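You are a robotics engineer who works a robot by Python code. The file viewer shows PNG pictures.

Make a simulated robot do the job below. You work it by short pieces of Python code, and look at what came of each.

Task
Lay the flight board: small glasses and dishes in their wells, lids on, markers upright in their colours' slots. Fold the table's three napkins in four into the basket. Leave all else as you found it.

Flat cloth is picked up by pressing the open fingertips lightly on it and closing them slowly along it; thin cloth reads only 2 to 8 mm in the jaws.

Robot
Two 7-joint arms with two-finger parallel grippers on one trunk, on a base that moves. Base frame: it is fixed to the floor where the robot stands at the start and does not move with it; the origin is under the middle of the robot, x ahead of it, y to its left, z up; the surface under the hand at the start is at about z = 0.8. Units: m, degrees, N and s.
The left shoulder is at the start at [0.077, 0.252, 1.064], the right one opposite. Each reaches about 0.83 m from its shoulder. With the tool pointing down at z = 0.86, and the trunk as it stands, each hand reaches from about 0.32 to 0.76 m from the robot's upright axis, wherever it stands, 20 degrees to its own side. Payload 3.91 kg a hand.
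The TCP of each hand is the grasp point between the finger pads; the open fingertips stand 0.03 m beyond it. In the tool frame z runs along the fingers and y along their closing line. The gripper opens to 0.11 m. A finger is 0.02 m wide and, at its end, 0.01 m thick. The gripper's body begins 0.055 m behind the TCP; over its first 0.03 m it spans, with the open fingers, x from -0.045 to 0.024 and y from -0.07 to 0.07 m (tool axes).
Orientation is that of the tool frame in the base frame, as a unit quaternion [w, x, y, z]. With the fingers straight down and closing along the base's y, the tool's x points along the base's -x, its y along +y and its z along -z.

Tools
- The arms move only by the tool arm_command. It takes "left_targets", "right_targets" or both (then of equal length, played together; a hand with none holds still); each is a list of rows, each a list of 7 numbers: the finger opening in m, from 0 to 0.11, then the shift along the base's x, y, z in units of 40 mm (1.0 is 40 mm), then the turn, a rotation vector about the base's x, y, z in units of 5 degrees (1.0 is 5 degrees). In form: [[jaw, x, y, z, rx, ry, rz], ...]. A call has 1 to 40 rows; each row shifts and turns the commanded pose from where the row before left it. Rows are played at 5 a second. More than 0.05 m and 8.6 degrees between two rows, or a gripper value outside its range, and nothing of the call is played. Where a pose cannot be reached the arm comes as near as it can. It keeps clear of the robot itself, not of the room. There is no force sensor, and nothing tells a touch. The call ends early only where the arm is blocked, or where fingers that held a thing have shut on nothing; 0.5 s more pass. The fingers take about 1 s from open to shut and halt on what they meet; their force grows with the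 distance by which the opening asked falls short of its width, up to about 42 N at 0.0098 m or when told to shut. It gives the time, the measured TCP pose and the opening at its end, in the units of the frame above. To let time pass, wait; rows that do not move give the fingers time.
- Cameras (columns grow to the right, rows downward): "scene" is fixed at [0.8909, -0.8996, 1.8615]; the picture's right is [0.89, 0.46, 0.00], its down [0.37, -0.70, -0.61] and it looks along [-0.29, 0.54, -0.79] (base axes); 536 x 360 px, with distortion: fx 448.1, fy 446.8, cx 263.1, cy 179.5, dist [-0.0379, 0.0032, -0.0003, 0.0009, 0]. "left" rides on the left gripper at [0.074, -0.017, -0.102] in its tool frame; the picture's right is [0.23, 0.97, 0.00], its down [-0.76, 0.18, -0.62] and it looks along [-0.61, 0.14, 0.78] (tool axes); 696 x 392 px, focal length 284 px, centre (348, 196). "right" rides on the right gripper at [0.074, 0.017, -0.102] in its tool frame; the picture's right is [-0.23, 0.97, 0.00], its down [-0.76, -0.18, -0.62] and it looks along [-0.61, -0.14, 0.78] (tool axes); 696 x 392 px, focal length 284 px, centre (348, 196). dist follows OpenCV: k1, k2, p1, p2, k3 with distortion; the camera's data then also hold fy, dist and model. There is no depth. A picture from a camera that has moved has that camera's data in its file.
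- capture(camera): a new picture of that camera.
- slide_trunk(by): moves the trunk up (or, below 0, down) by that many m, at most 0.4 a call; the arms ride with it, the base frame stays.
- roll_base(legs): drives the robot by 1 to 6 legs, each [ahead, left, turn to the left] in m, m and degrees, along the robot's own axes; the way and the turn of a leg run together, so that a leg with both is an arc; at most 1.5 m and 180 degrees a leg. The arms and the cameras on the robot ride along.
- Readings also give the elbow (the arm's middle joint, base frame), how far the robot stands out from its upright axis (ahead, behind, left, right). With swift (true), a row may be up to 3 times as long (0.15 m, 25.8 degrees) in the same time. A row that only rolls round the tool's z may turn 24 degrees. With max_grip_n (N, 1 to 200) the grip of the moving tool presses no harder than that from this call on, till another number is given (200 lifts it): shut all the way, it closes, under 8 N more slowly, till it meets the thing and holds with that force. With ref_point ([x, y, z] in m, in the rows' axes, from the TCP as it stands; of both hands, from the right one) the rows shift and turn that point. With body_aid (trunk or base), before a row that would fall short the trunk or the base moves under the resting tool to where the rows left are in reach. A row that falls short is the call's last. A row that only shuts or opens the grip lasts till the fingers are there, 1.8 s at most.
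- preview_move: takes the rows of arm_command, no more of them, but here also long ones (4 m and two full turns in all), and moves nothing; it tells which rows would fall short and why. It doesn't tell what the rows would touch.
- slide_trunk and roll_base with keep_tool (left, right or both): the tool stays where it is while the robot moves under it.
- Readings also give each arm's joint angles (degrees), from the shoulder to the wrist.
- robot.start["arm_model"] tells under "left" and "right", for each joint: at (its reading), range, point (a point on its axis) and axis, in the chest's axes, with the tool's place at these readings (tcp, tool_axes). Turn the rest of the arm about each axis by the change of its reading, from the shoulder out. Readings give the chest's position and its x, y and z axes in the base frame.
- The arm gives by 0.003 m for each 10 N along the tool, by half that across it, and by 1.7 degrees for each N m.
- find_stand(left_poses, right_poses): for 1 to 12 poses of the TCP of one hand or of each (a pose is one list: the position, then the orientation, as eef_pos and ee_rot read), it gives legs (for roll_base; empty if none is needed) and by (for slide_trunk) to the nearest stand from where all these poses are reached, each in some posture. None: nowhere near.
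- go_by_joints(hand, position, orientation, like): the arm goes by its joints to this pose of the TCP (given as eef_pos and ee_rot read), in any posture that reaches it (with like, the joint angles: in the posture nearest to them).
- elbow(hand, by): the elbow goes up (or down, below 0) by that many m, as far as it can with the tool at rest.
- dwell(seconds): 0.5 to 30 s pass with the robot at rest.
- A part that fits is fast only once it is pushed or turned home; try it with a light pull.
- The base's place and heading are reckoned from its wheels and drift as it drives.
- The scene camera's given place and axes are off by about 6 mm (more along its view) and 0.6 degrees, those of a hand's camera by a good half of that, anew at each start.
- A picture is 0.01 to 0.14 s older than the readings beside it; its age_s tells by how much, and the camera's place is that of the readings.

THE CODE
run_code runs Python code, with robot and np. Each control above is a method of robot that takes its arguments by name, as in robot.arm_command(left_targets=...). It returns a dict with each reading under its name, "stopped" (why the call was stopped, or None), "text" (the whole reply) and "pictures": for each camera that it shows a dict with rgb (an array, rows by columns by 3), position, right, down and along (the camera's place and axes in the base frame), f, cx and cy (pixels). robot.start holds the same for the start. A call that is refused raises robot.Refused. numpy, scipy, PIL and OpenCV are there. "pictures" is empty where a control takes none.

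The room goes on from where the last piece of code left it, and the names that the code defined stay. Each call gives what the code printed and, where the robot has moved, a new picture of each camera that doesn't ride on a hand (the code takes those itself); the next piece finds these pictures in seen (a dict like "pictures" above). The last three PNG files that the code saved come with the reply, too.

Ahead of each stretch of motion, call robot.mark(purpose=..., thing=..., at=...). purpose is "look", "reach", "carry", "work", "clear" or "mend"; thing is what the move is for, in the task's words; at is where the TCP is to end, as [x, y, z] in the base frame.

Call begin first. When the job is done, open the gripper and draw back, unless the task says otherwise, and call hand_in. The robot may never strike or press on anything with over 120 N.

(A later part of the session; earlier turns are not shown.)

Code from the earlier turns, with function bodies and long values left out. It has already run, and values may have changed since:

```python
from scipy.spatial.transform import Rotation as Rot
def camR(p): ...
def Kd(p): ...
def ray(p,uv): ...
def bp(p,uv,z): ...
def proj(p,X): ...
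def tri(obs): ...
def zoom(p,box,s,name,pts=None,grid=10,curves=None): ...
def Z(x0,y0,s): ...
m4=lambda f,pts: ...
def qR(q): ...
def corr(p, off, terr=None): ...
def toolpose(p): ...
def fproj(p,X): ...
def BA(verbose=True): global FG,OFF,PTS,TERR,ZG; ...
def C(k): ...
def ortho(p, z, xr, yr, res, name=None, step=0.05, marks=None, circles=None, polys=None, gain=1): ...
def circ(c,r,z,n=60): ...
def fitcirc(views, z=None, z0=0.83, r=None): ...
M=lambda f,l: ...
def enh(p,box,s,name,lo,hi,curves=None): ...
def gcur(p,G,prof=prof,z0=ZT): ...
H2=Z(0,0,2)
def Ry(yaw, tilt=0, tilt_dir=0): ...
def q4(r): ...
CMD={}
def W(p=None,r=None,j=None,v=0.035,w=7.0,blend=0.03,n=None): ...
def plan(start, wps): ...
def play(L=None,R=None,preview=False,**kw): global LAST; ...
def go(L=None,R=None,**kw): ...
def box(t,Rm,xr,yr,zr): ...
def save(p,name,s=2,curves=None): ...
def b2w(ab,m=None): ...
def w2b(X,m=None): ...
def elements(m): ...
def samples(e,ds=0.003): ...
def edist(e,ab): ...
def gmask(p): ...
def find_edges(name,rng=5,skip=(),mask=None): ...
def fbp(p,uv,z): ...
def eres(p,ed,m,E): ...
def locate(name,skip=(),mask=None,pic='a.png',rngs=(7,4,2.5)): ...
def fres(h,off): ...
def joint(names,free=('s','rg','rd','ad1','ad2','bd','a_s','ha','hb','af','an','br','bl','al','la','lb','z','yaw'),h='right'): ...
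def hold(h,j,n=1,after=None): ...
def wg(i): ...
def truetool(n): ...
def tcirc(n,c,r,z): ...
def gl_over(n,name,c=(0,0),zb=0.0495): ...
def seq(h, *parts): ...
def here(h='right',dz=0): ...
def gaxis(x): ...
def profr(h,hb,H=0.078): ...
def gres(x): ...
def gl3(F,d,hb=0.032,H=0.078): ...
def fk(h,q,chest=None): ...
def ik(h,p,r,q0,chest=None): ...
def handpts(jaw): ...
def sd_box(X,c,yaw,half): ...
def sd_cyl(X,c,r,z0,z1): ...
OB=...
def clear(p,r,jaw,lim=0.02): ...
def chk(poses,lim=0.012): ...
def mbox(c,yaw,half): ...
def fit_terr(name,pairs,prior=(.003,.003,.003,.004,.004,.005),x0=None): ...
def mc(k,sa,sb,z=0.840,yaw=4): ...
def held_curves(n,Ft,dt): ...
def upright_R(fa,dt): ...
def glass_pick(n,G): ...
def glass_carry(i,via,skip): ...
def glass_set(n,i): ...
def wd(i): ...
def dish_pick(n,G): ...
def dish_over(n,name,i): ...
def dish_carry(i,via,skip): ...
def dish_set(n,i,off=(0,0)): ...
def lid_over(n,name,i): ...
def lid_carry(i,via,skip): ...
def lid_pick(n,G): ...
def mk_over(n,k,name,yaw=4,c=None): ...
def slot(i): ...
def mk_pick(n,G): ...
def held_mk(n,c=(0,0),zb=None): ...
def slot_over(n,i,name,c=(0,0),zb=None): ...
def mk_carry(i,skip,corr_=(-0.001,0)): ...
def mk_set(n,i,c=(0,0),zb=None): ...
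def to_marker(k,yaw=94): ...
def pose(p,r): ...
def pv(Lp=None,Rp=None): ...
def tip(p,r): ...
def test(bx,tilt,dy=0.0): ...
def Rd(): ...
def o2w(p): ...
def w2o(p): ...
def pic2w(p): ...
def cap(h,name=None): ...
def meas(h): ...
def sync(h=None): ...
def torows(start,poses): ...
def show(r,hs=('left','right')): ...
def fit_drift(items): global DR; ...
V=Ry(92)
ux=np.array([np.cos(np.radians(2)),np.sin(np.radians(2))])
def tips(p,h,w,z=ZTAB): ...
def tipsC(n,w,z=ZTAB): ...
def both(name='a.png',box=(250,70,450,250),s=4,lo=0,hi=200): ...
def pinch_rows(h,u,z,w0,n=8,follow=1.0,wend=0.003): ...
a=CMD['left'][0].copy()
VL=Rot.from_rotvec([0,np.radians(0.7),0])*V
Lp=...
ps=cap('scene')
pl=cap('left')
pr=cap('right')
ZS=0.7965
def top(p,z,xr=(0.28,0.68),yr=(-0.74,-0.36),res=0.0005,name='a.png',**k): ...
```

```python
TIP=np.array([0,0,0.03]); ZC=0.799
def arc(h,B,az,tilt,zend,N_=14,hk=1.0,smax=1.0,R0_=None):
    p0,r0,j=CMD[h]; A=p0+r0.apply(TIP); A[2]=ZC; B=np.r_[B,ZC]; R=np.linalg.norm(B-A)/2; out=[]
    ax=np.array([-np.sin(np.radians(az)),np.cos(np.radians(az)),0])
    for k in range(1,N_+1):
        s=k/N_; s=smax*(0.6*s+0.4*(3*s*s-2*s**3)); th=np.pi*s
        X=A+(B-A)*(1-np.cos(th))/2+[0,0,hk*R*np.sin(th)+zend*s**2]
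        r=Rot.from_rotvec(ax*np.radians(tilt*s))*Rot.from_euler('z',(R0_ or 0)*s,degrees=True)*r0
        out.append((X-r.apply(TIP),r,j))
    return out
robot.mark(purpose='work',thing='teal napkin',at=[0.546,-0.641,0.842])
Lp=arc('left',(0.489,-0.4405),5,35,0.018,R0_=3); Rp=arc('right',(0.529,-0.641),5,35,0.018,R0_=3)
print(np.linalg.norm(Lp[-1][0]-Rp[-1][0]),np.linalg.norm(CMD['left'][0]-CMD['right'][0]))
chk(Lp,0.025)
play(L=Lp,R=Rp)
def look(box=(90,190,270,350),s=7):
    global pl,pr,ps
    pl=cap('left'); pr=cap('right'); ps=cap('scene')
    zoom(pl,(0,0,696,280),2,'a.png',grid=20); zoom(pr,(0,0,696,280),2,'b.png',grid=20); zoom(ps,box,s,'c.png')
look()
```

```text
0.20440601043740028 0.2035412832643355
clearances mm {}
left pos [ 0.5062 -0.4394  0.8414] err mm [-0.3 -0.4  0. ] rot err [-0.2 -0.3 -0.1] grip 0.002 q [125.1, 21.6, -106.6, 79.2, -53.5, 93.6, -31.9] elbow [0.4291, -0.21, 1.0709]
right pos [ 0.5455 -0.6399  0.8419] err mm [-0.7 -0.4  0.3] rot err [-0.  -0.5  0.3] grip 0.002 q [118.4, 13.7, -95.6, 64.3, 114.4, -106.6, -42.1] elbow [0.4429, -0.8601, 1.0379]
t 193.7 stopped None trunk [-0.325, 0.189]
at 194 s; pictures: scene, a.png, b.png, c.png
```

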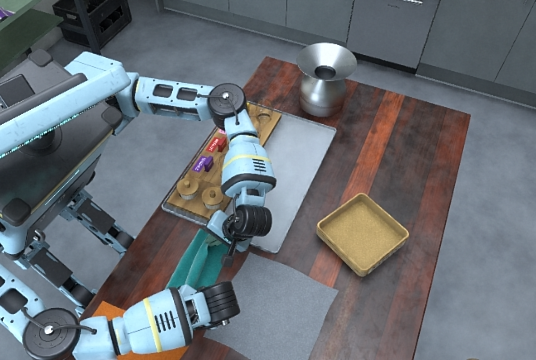

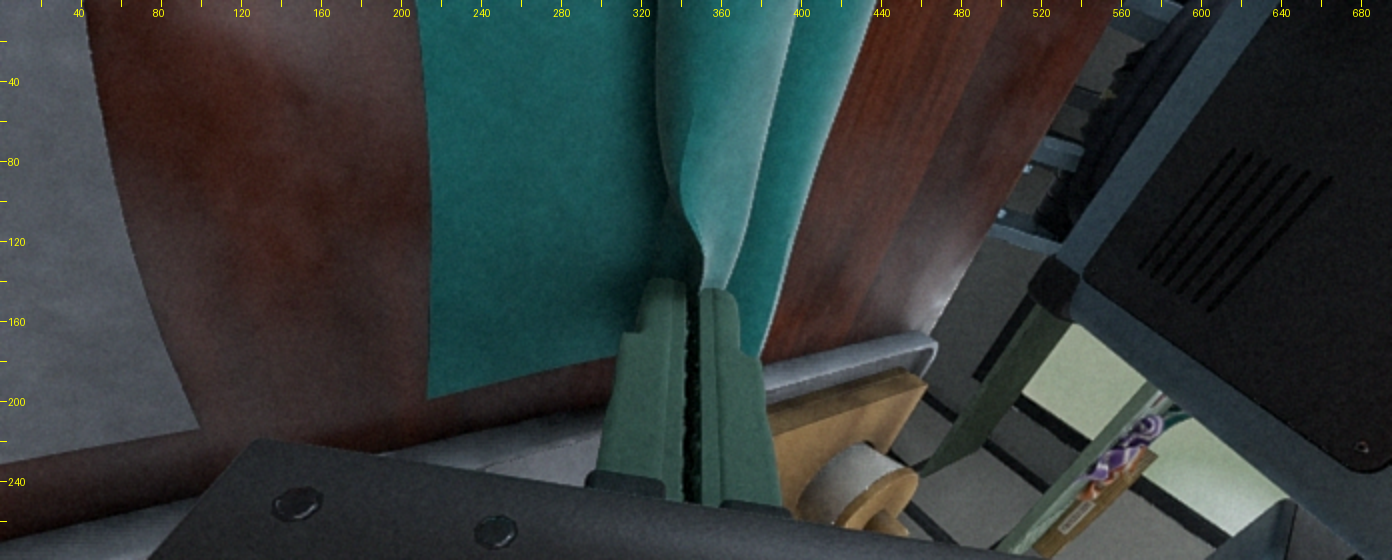

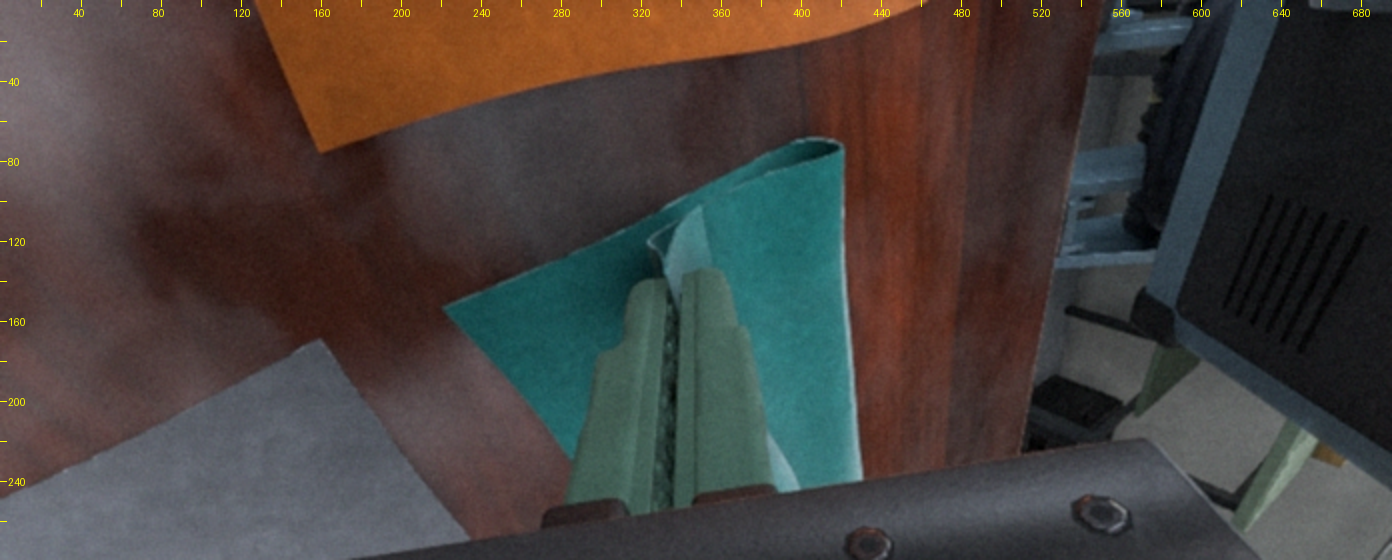

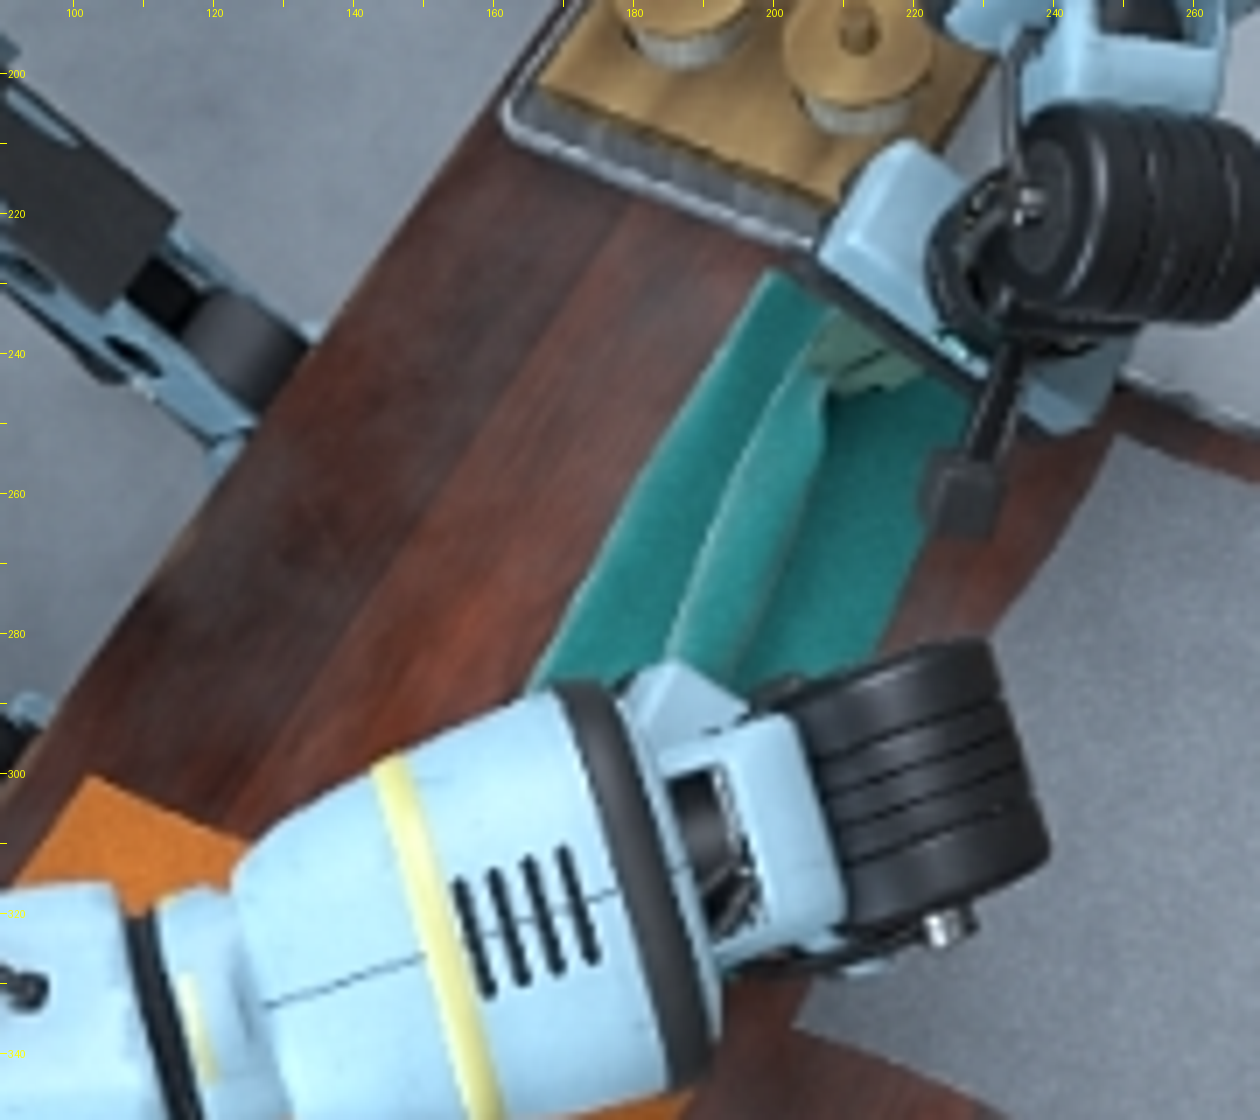

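```python
print('far-left',bp(pl,H2(428,400),0.7985),'far-right',bp(pr,H2(443,308),0.7985),'fold R',bp(pr,H2(843,148),0.804),'fold L',bp(pl,H2(760,355),0.804))
def open_rows(h,w,n=4,side=+1):
    p0,r0,j=CMD[h]; y=r0.apply([0,1,0]); y=y*np.sign(y[2]) if abs(y[2])>0.05 else y*side
    return [(p0+y*(w*k/n)/2,r0,w*k/n) for k in range(1,n+1)]
robot.mark(purpose='clear',thing='teal napkin',at=[0.60,-0.635,0.90])
play(L=open_rows('left',0.06),R=open_rows('right',0.06))
look()
```

```text
far-left [ 0.5474 -0.4104  0.7985] far-right [ 0.5788 -0.6572  0.7985] fold R [ 0.4585 -0.6622  0.804 ] fold L [ 0.4333 -0.4125  0.804 ]
left pos [ 0.4818 -0.4413  0.859 ] err mm [-0.4 -0.2  0.1] rot err [-0.1 -0.3 -0.1] grip 0.06 q [127.0, 24.2, -105.6, 86.8, -52.7, 92.3, -27.2] elbow [0.423, -0.1961, 1.0819]
right pos [ 0.5207 -0.6422  0.8583] err mm [-1.  -0.6 -0.5] rot err [ 0.1 -0.3  0.2] grip 0.0596 q [119.2, 17.6, -93.9, 73.6, 116.1, -106.1, -36.3] elbow [0.4389, -0.8821, 1.0442]
t 194.9 stopped None trunk [-0.325, 0.189]
at 195 s; pictures: scene, a.png, b.png, c.png
```

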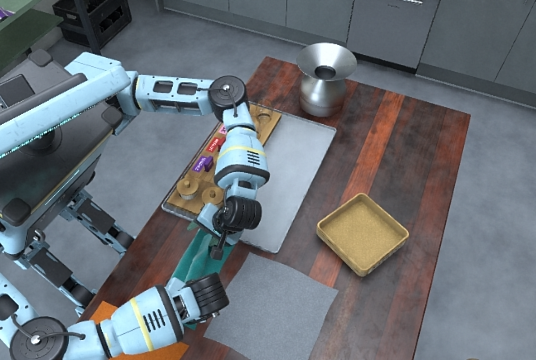

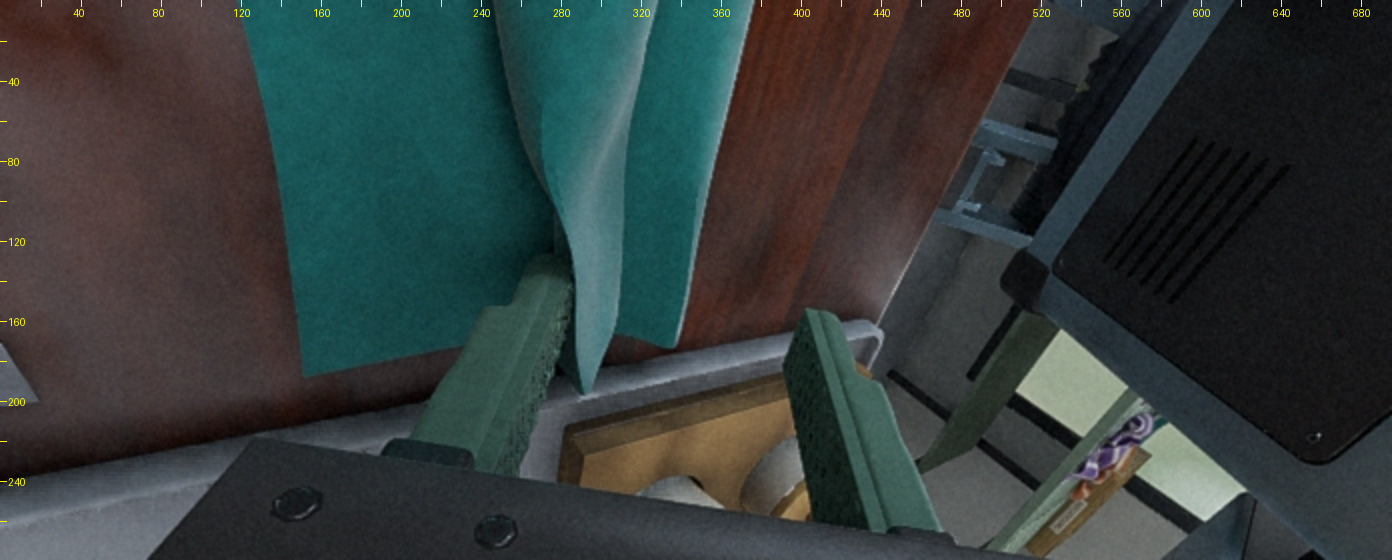

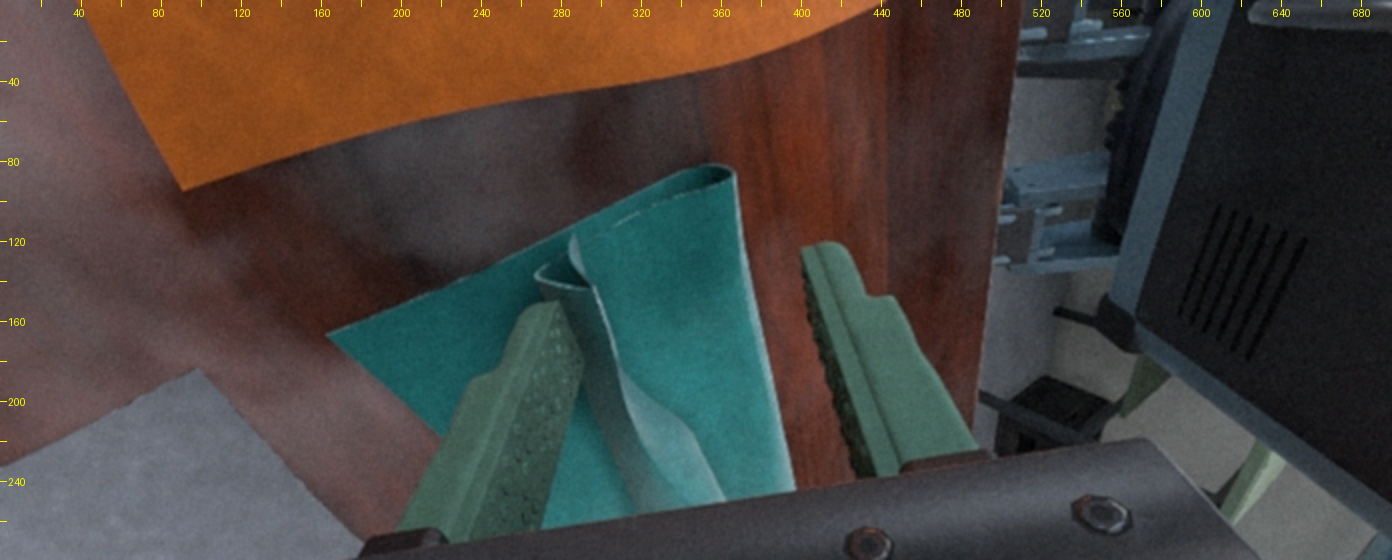

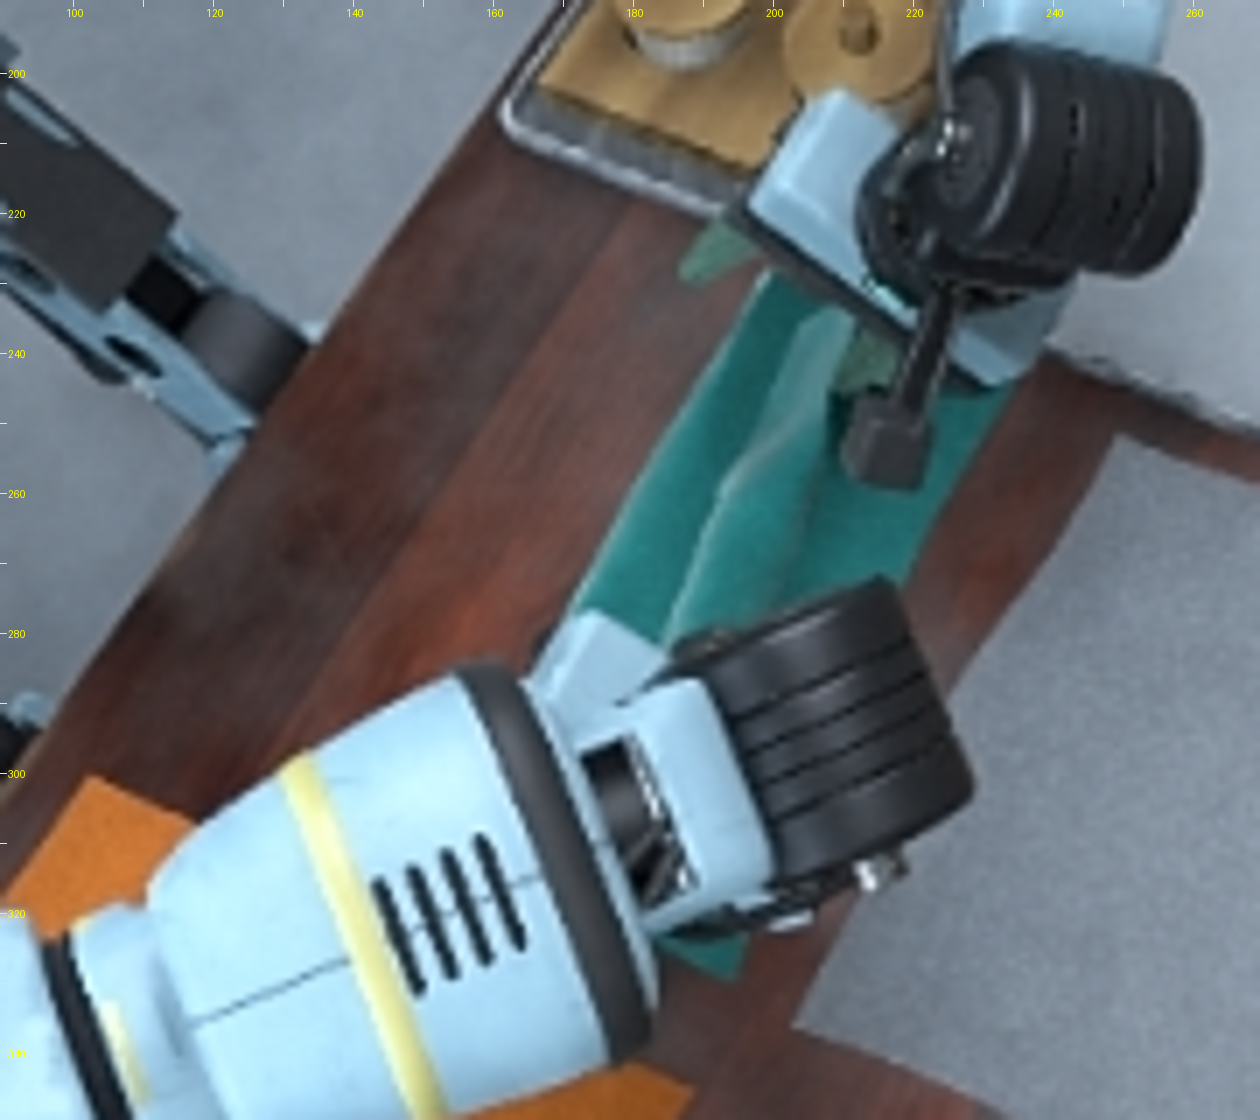

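```python
pl=cap('left'); pr=cap('right')
enh(pr,(230,70,400,260),7,'a.png',0,170); enh(pl,(220,0,390,220),6,'b.png',0,150)
```

```text
at 195 s; pictures: a.png, b.png
```

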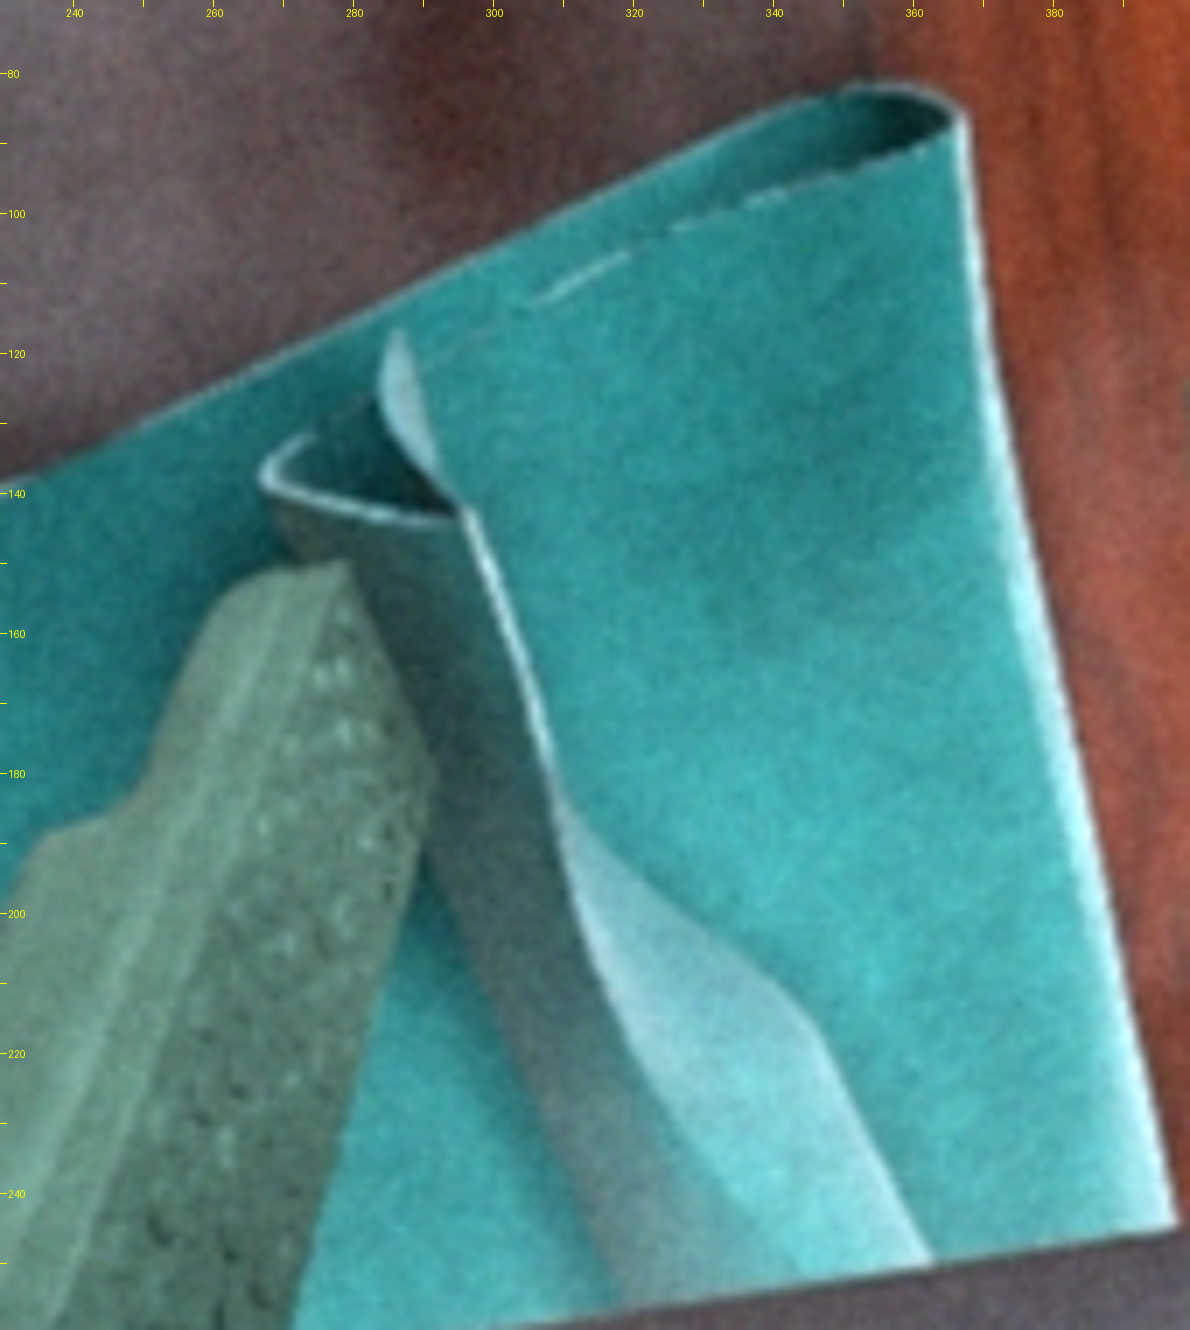

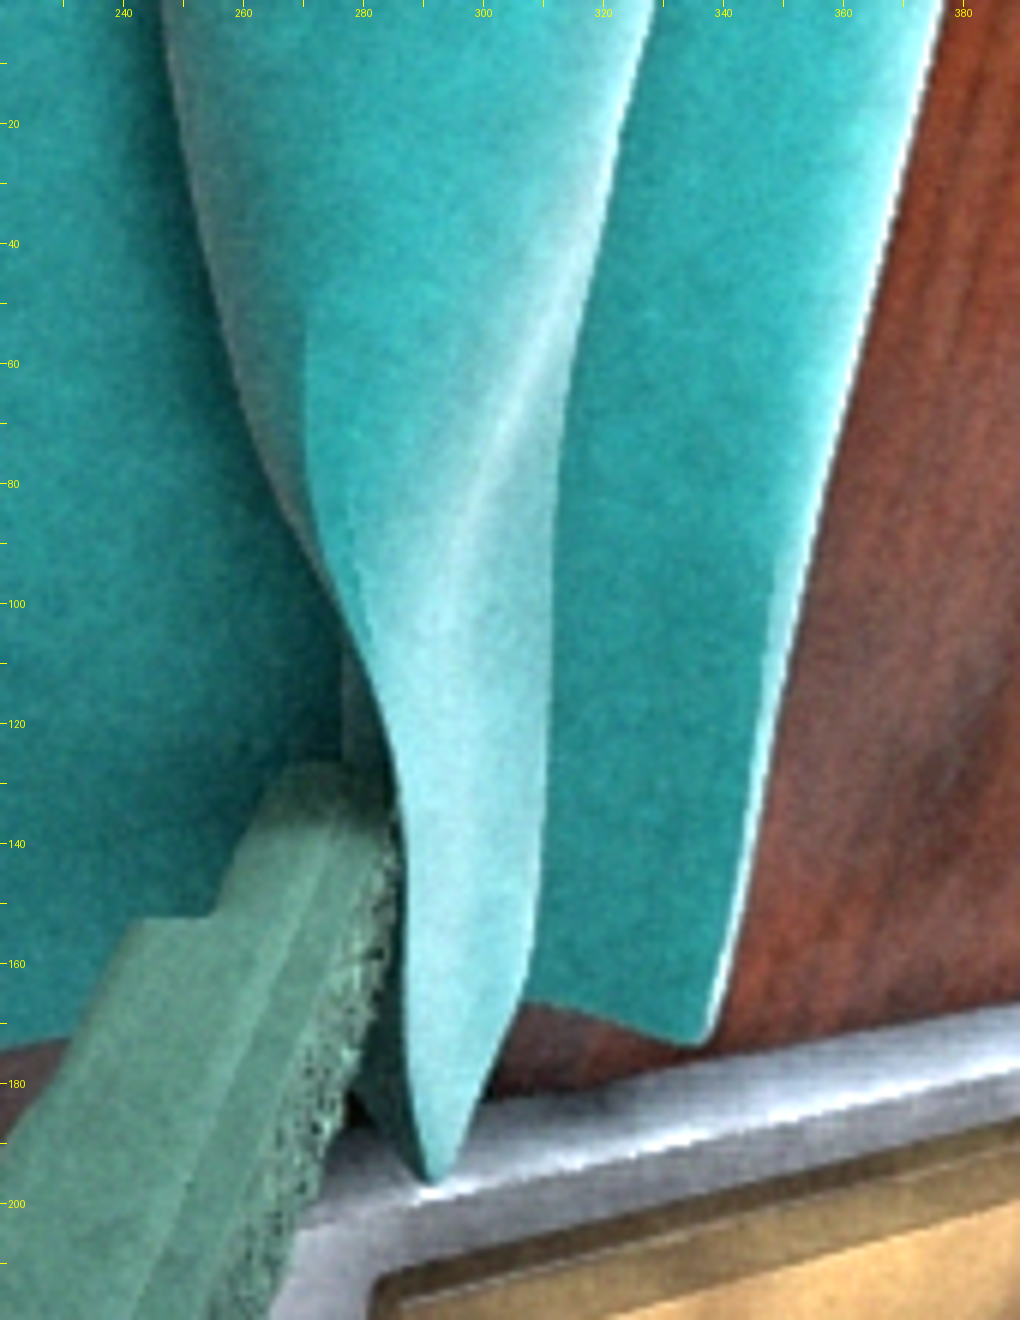

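```python
pl=cap('left');pr=cap('right');ps=cap('scene')
save(pl,'a.png');save(pr,'b.png');save(ps,'c.png')
print(CMD['left'][0],CMD['right'][0],CMD['left'][2],CMD['right'][2])
```

```text
[ 0.4822 -0.4411  0.8589] [ 0.5217 -0.6416  0.8588] 0.06 0.06
at 195 s; pictures: a.png, b.png, c.png
```

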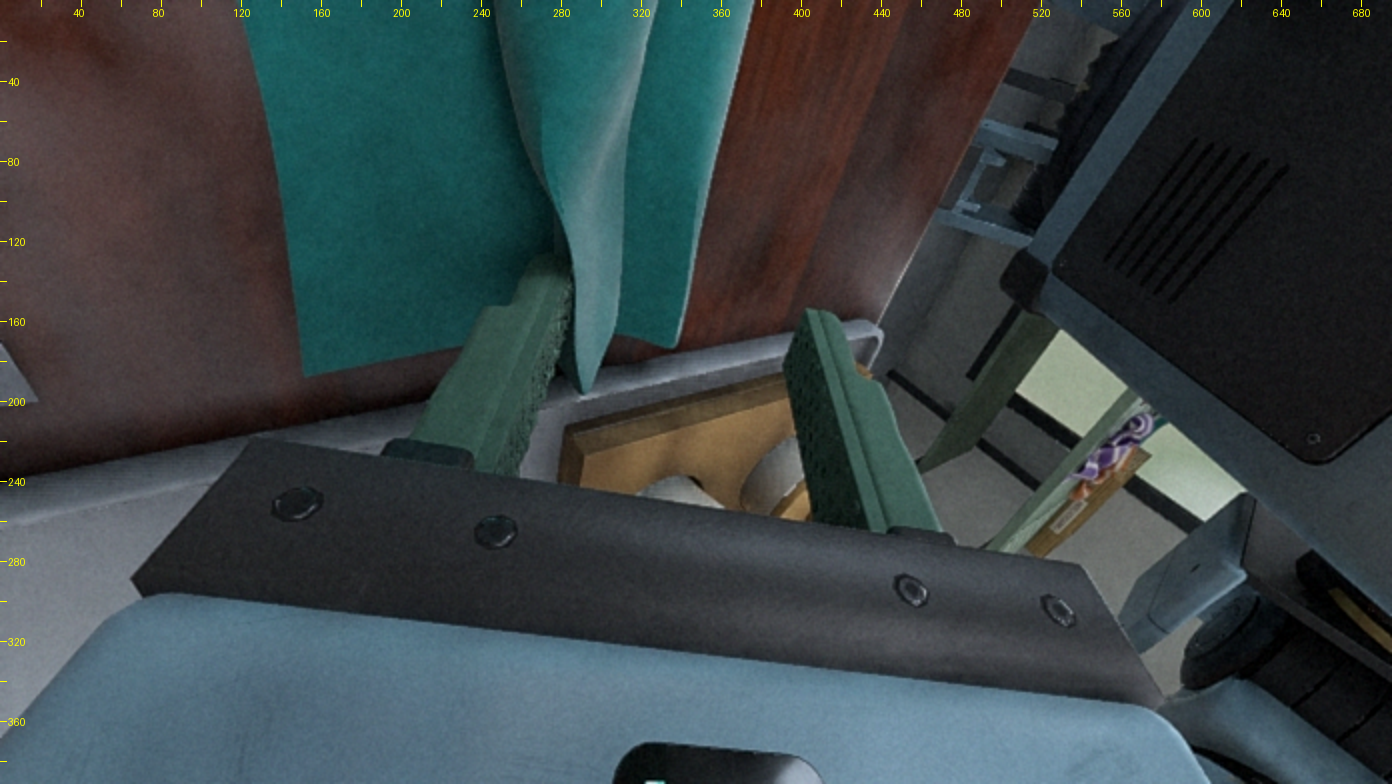

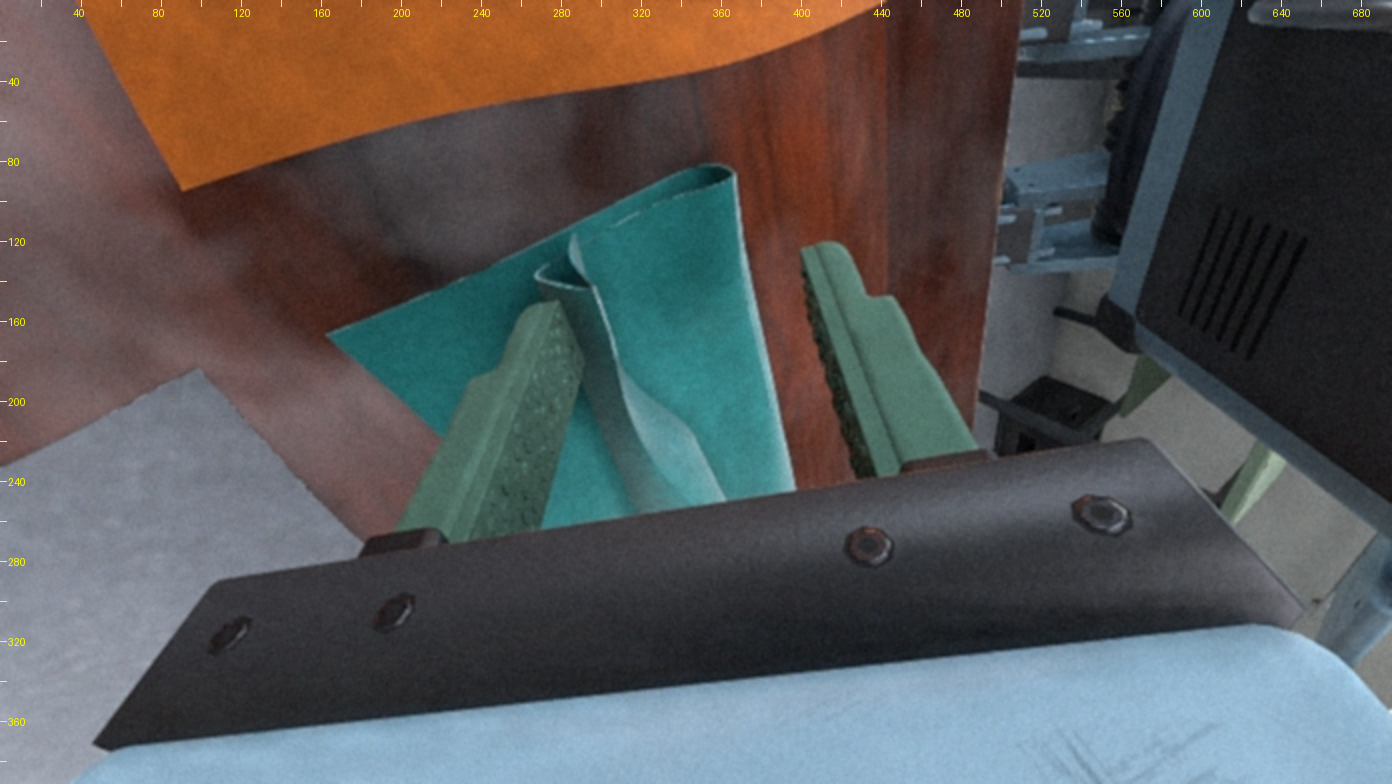

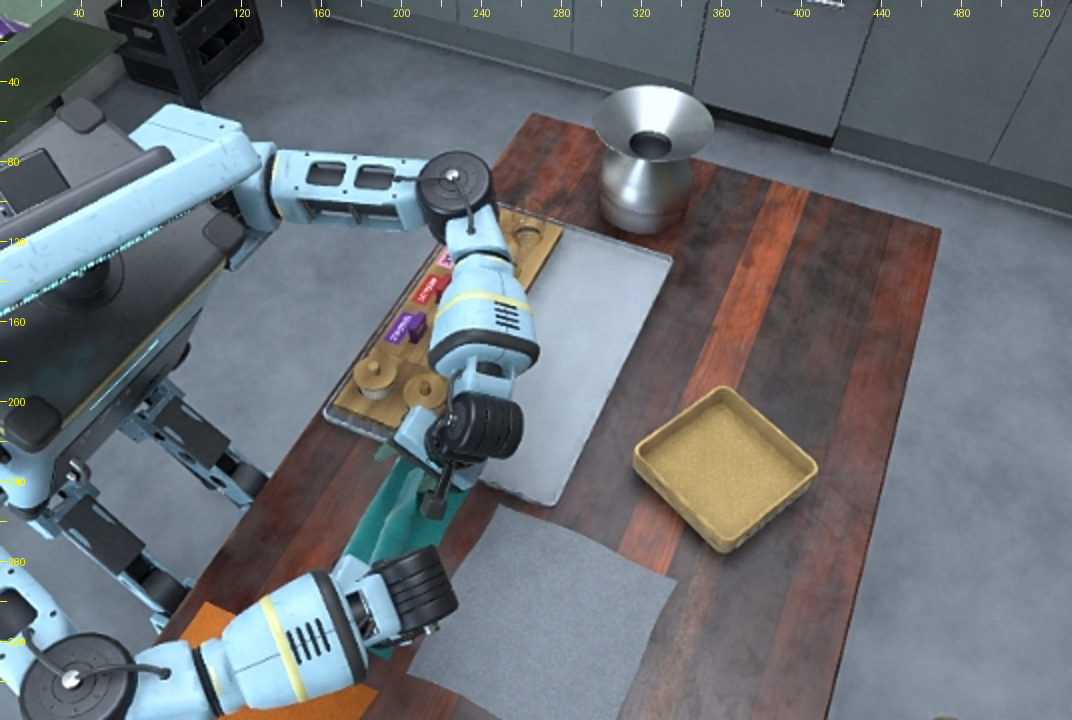

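```python
enh(pr,(220,60,420,260),5,'a.png',2,98)
enh(pl,(200,0,400,210),5,'b.png',2,98)
zoom(ps,(150,200,260,340),8,'c.png')
print(pl['position'],pr['position'])
```

```text
[ 0.5592 -0.514   0.9346] [ 0.5639 -0.7098  0.9489]
at 195 s; pictures: a.png, b.png, c.png
```

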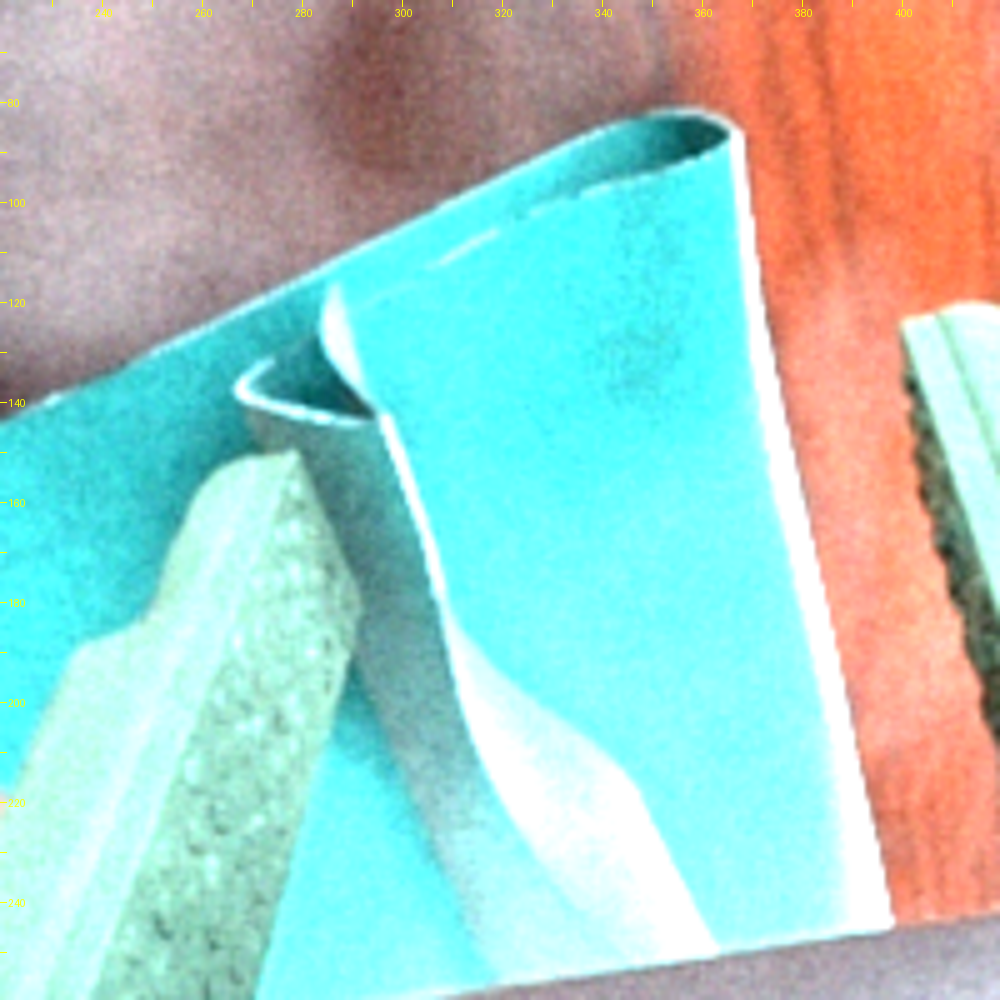

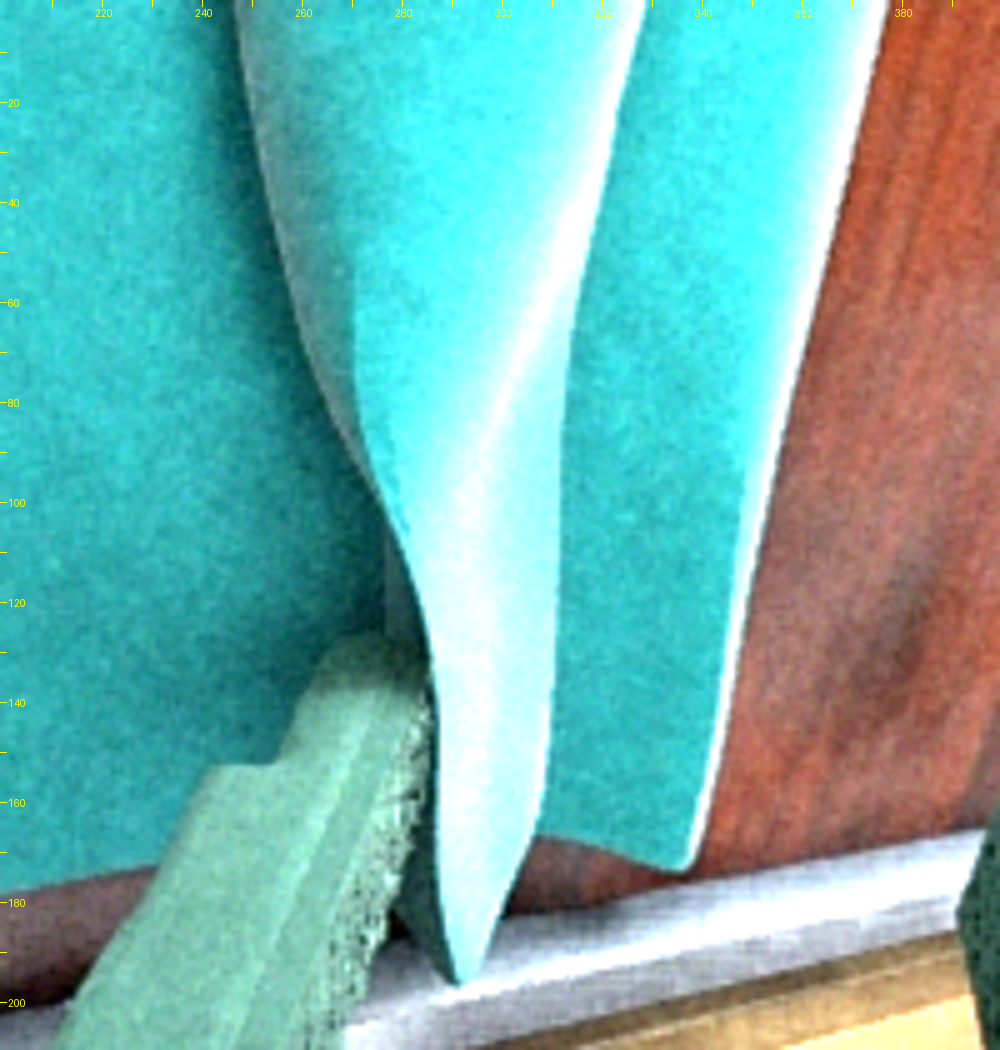

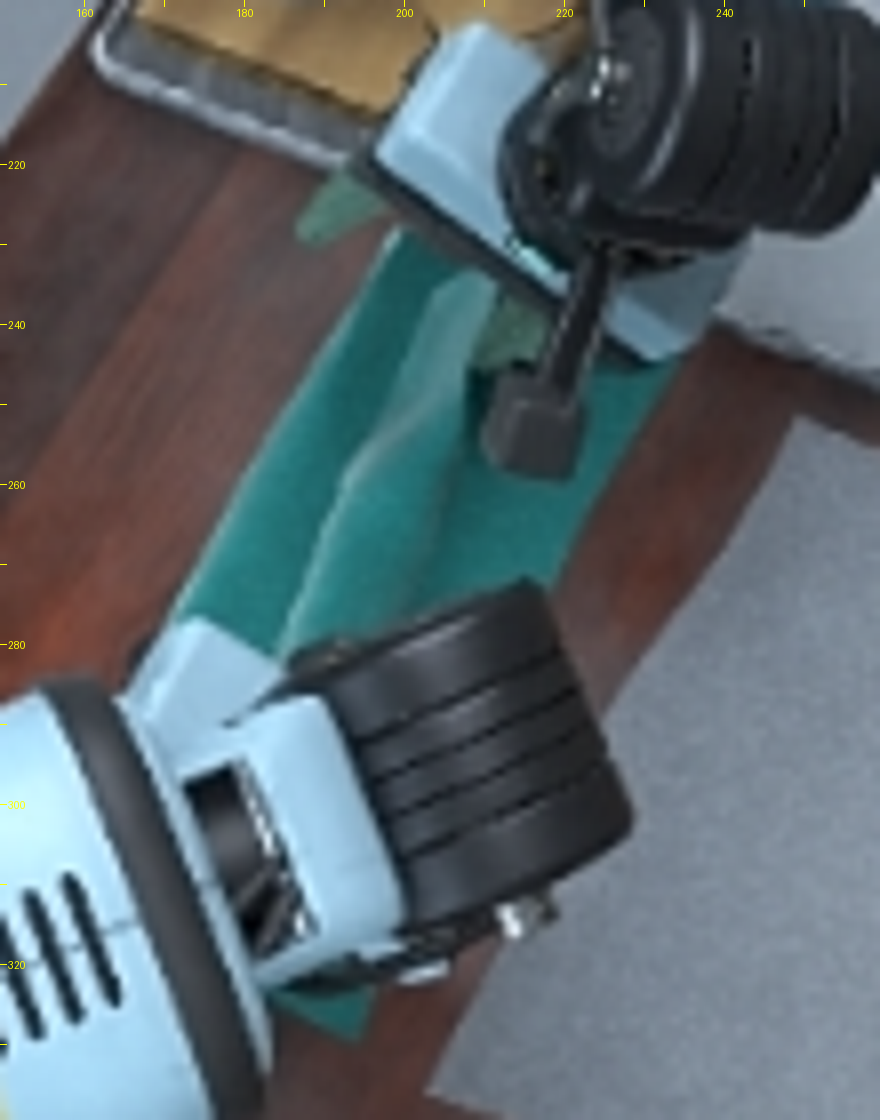

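```python
for z in (0.803,0.810,0.817):
    print('z',z)
    print(' L tail',np.round(bp(pl,np.array([(307,165),(311,100),(318,45),(329,0)]),z),3).tolist())
    print(' L fold',np.round(bp(pl,np.array([(338,173),(350,100),(365,45),(377,0)]),z),3).tolist())
    print(' L curl',np.round(bp(pl,np.array([(277,120),(260,70),(247,0)]),z),3).tolist())
    print(' R tail',np.round(bp(pr,np.array([(287,117),(311,187),(345,215),(363,249)]),z),3).tolist())
    print(' R fold',np.round(bp(pr,np.array([(368,87),(380,160),(398,244)]),z),3).tolist())
    print(' R curl',np.round(bp(pr,np.array([(268,137),(290,190),(318,252)]),z),3).tolist())
    print(' S tail',np.round(bp(ps,np.array([(204,235),(198,248),(192.5,259),(185,278)]),z),3).tolist())
    print(' S fold',np.round(bp(ps,np.array([(198.5,228),(185,252),(171,276)]),z),3).tolist())
print(OB.keys()); print(VL.as_quat(),V.as_quat(),ux,TIP)
```

```text
z 0.803
 L tail [[0.462, -0.418, 0.803], [0.47, -0.462, 0.803], [0.473, -0.49, 0.803], [0.472, -0.509, 0.803]]
 L fold [[0.433, -0.408, 0.803], [0.442, -0.463, 0.803], [0.444, -0.495, 0.803], [0.445, -0.515, 0.803]]
 L curl [[0.488, -0.45, 0.803], [0.501, -0.474, 0.803], [0.509, -0.5, 0.803]]
 R tail [[0.515, -0.661, 0.803], [0.512, -0.614, 0.803], [0.493, -0.579, 0.803], [0.483, -0.536, 0.803]]
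 R fold [[0.46, -0.662, 0.803], [0.457, -0.609, 0.803], [0.446, -0.516, 0.803]]
 R curl [[0.528, -0.654, 0.803], [0.526, -0.619, 0.803], [0.521, -0.56, 0.803]]
 S tail [[0.466, -0.427, 0.803], [0.473, -0.468, 0.803], [0.478, -0.502, 0.803], [0.491, -0.557, 0.803]]
 S fold [[0.441, -0.415, 0.803], [0.449, -0.494, 0.803], [0.456, -0.569, 0.803]]
z 0.81
 L tail [[0.467, -0.423, 0.81], [0.475, -0.465, 0.81], [0.478, -0.491, 0.81], [0.477, -0.509, 0.81]]
 L fold [[0.44, -0.414, 0.81], [0.449, -0.466, 0.81], [0.45, -0.496, 0.81], [0.451, -0.515, 0.81]]
 L curl [[0.492, -0.453, 0.81], [0.504, -0.477, 0.81], [0.512, -0.501, 0.81]]
 R tail [[0.517, -0.663, 0.81], [0.515, -0.619, 0.81], [0.496, -0.586, 0.81], [0.487, -0.545, 0.81]]
 R fold [[0.465, -0.664, 0.81], [0.462, -0.614, 0.81], [0.451, -0.526, 0.81]]
 R curl [[0.53, -0.657, 0.81], [0.528, -0.623, 0.81], [0.523, -0.567, 0.81]]
 S tail [[0.469, -0.43, 0.81], [0.476, -0.471, 0.81], [0.481, -0.505, 0.81], [0.493, -0.559, 0.81]]
 S fold [[0.444, -0.418, 0.81], [0.452, -0.497, 0.81], [0.459, -0.571, 0.81]]
z 0.817
 L tail [[0.472, -0.428, 0.817], [0.479, -0.467, 0.817], [0.482, -0.492, 0.817], [0.482, -0.51, 0.817]]
 L fold [[0.446, -0.419, 0.817], [0.455, -0.469, 0.817], [0.456, -0.497, 0.817], [0.457, -0.515, 0.817]]
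 L curl [[0.496, -0.457, 0.817], [0.507, -0.479, 0.817], [0.515, -0.502, 0.817]]
 R tail [[0.52, -0.666, 0.817], [0.517, -0.623, 0.817], [0.5, -0.592, 0.817], [0.491, -0.553, 0.817]]
 R fold [[0.47, -0.666, 0.817], [0.467, -0.619, 0.817], [0.457, -0.535, 0.817]]
 R curl [[0.532, -0.66, 0.817], [0.529, -0.627, 0.817], [0.525, -0.575, 0.817]]
 S tail [[0.472, -0.433, 0.817], [0.479, -0.474, 0.817], [0.484, -0.508, 0.817], [0.496, -0.561, 0.817]]
 S fold [[0.447, -0.421, 0.817], [0.455, -0.5, 0.817], [0.462, -0.573, 0.817]]
dict_keys(['board', 'spit', 'G1', 'G2', 'G3', 'G4', 'D0', 'D1', 'Mr', 'Mp', 'Mk', 'basket', 'wine', 'tray'])
[-0.7193  0.6946  0.0044 -0.0042] [-0.7193  0.6947  0.      0.    ] [0.9994 0.0349] [0.   0.   0.03]
at 195 s; pictures: none, as the robot has not moved
```

```python
CORR={'left':Rot.from_rotvec([0,np.radians(0.7),0]),'right':Rot.identity()}
ZT={'left':0.7988,'right':0.7995}
def fpose(P,r,w,u):
    # pose whose fingertip on the side of direction u has its centre at P
    s=np.sign(r.apply([0,1,0])[:2]@np.array(u)[:2])
    return np.array(P,float)-r.apply([0,s*(w/2+0.005),0.03])
az=5.5; ua=np.array([np.cos(np.radians(az)),np.sin(np.radians(az))])
RS={h:CORR[h]*Ry(90+az,2,az) for h in CORR}
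PR={'left':np.array([0.4475,-0.452,ZT['left']+0.0004]),'right':np.array([0.482,-0.632,ZT['right']+0.0004])}
pls={}
for h in PR:
    p0,r0,j0=CMD[h]; pe=fpose(PR[h],RS[h],0.0,-ua)
    rm=Rot.from_rotvec((RS[h]*r0.inv()).as_rotvec()*0.35)*r0
    pls[h]=plan(CMD[h],[W(p0+[0.0,0,0.028],rm,0.06,n=2,blend=0.012),W(pe+[0,0,0.045],RS[h],0.0,n=4,blend=0.012),W(pe+[0,0,0.008],n=3,blend=0.004),W(pe,n=2)])
    chk(pls[h])
    print([np.round(p+r.apply([0,np.sign(r.apply([0,1,0])[0])*j/2,0.03]),3).tolist() for p,r,j in pls[h]])
r=play(pls['left'],pls['right'],preview=True)
```

```text
clearances mm {}
[[0.494, -0.44, 0.832], [0.497, -0.44, 0.844], [0.487, -0.443, 0.849], [0.476, -0.445, 0.848], [0.464, -0.448, 0.847], [0.454, -0.451, 0.842], [0.452, -0.452, 0.832], [0.452, -0.452, 0.82], [0.452, -0.452, 0.808], [0.452, -0.452, 0.803], [0.452, -0.452, 0.799]]
clearances mm {}
[[0.534, -0.641, 0.832], [0.536, -0.64, 0.844], [0.526, -0.638, 0.849], [0.513, -0.636, 0.849], [0.5, -0.634, 0.848], [0.489, -0.632, 0.843], [0.487, -0.632, 0.833], [0.487, -0.632, 0.82], [0.487, -0.632, 0.809], [0.487, -0.632, 0.804], [0.487, -0.632, 0.8]]
every row is in reach
at 195 s; pictures: scene
```

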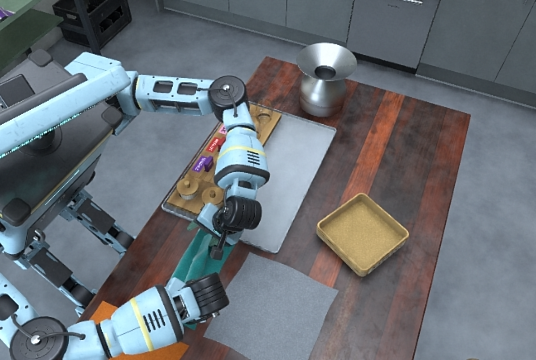

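```python
robot.mark(purpose='mend',thing='teal napkin hem',at=[float(x) for x in pls['left'][-1][0]])
r=play(pls['left'],pls['right'])
look()
```

```text
left pos [ 0.4521 -0.4524  0.8293] err mm [ 0.3 -0.8 -0. ] rot err [-0.2 -0.1  0.1] grip 0.0 q [136.8, 27.1, -114.1, 118.8, -88.0, 68.7, 4.2] elbow [0.4098, -0.179, 1.129]
right pos [ 0.486  -0.6318  0.8303] err mm [ 0.1 -0.2  0.2] rot err [-0.1  0.2 -0.2] grip 0.0 q [123.6, 28.4, -99.2, 111.6, 86.2, -81.3, -11.8] elbow [0.421, -0.942, 1.066]
t 197.5 stopped None trunk [-0.325, 0.189]
at 198 s; pictures: scene, a.png, b.png, c.png
```

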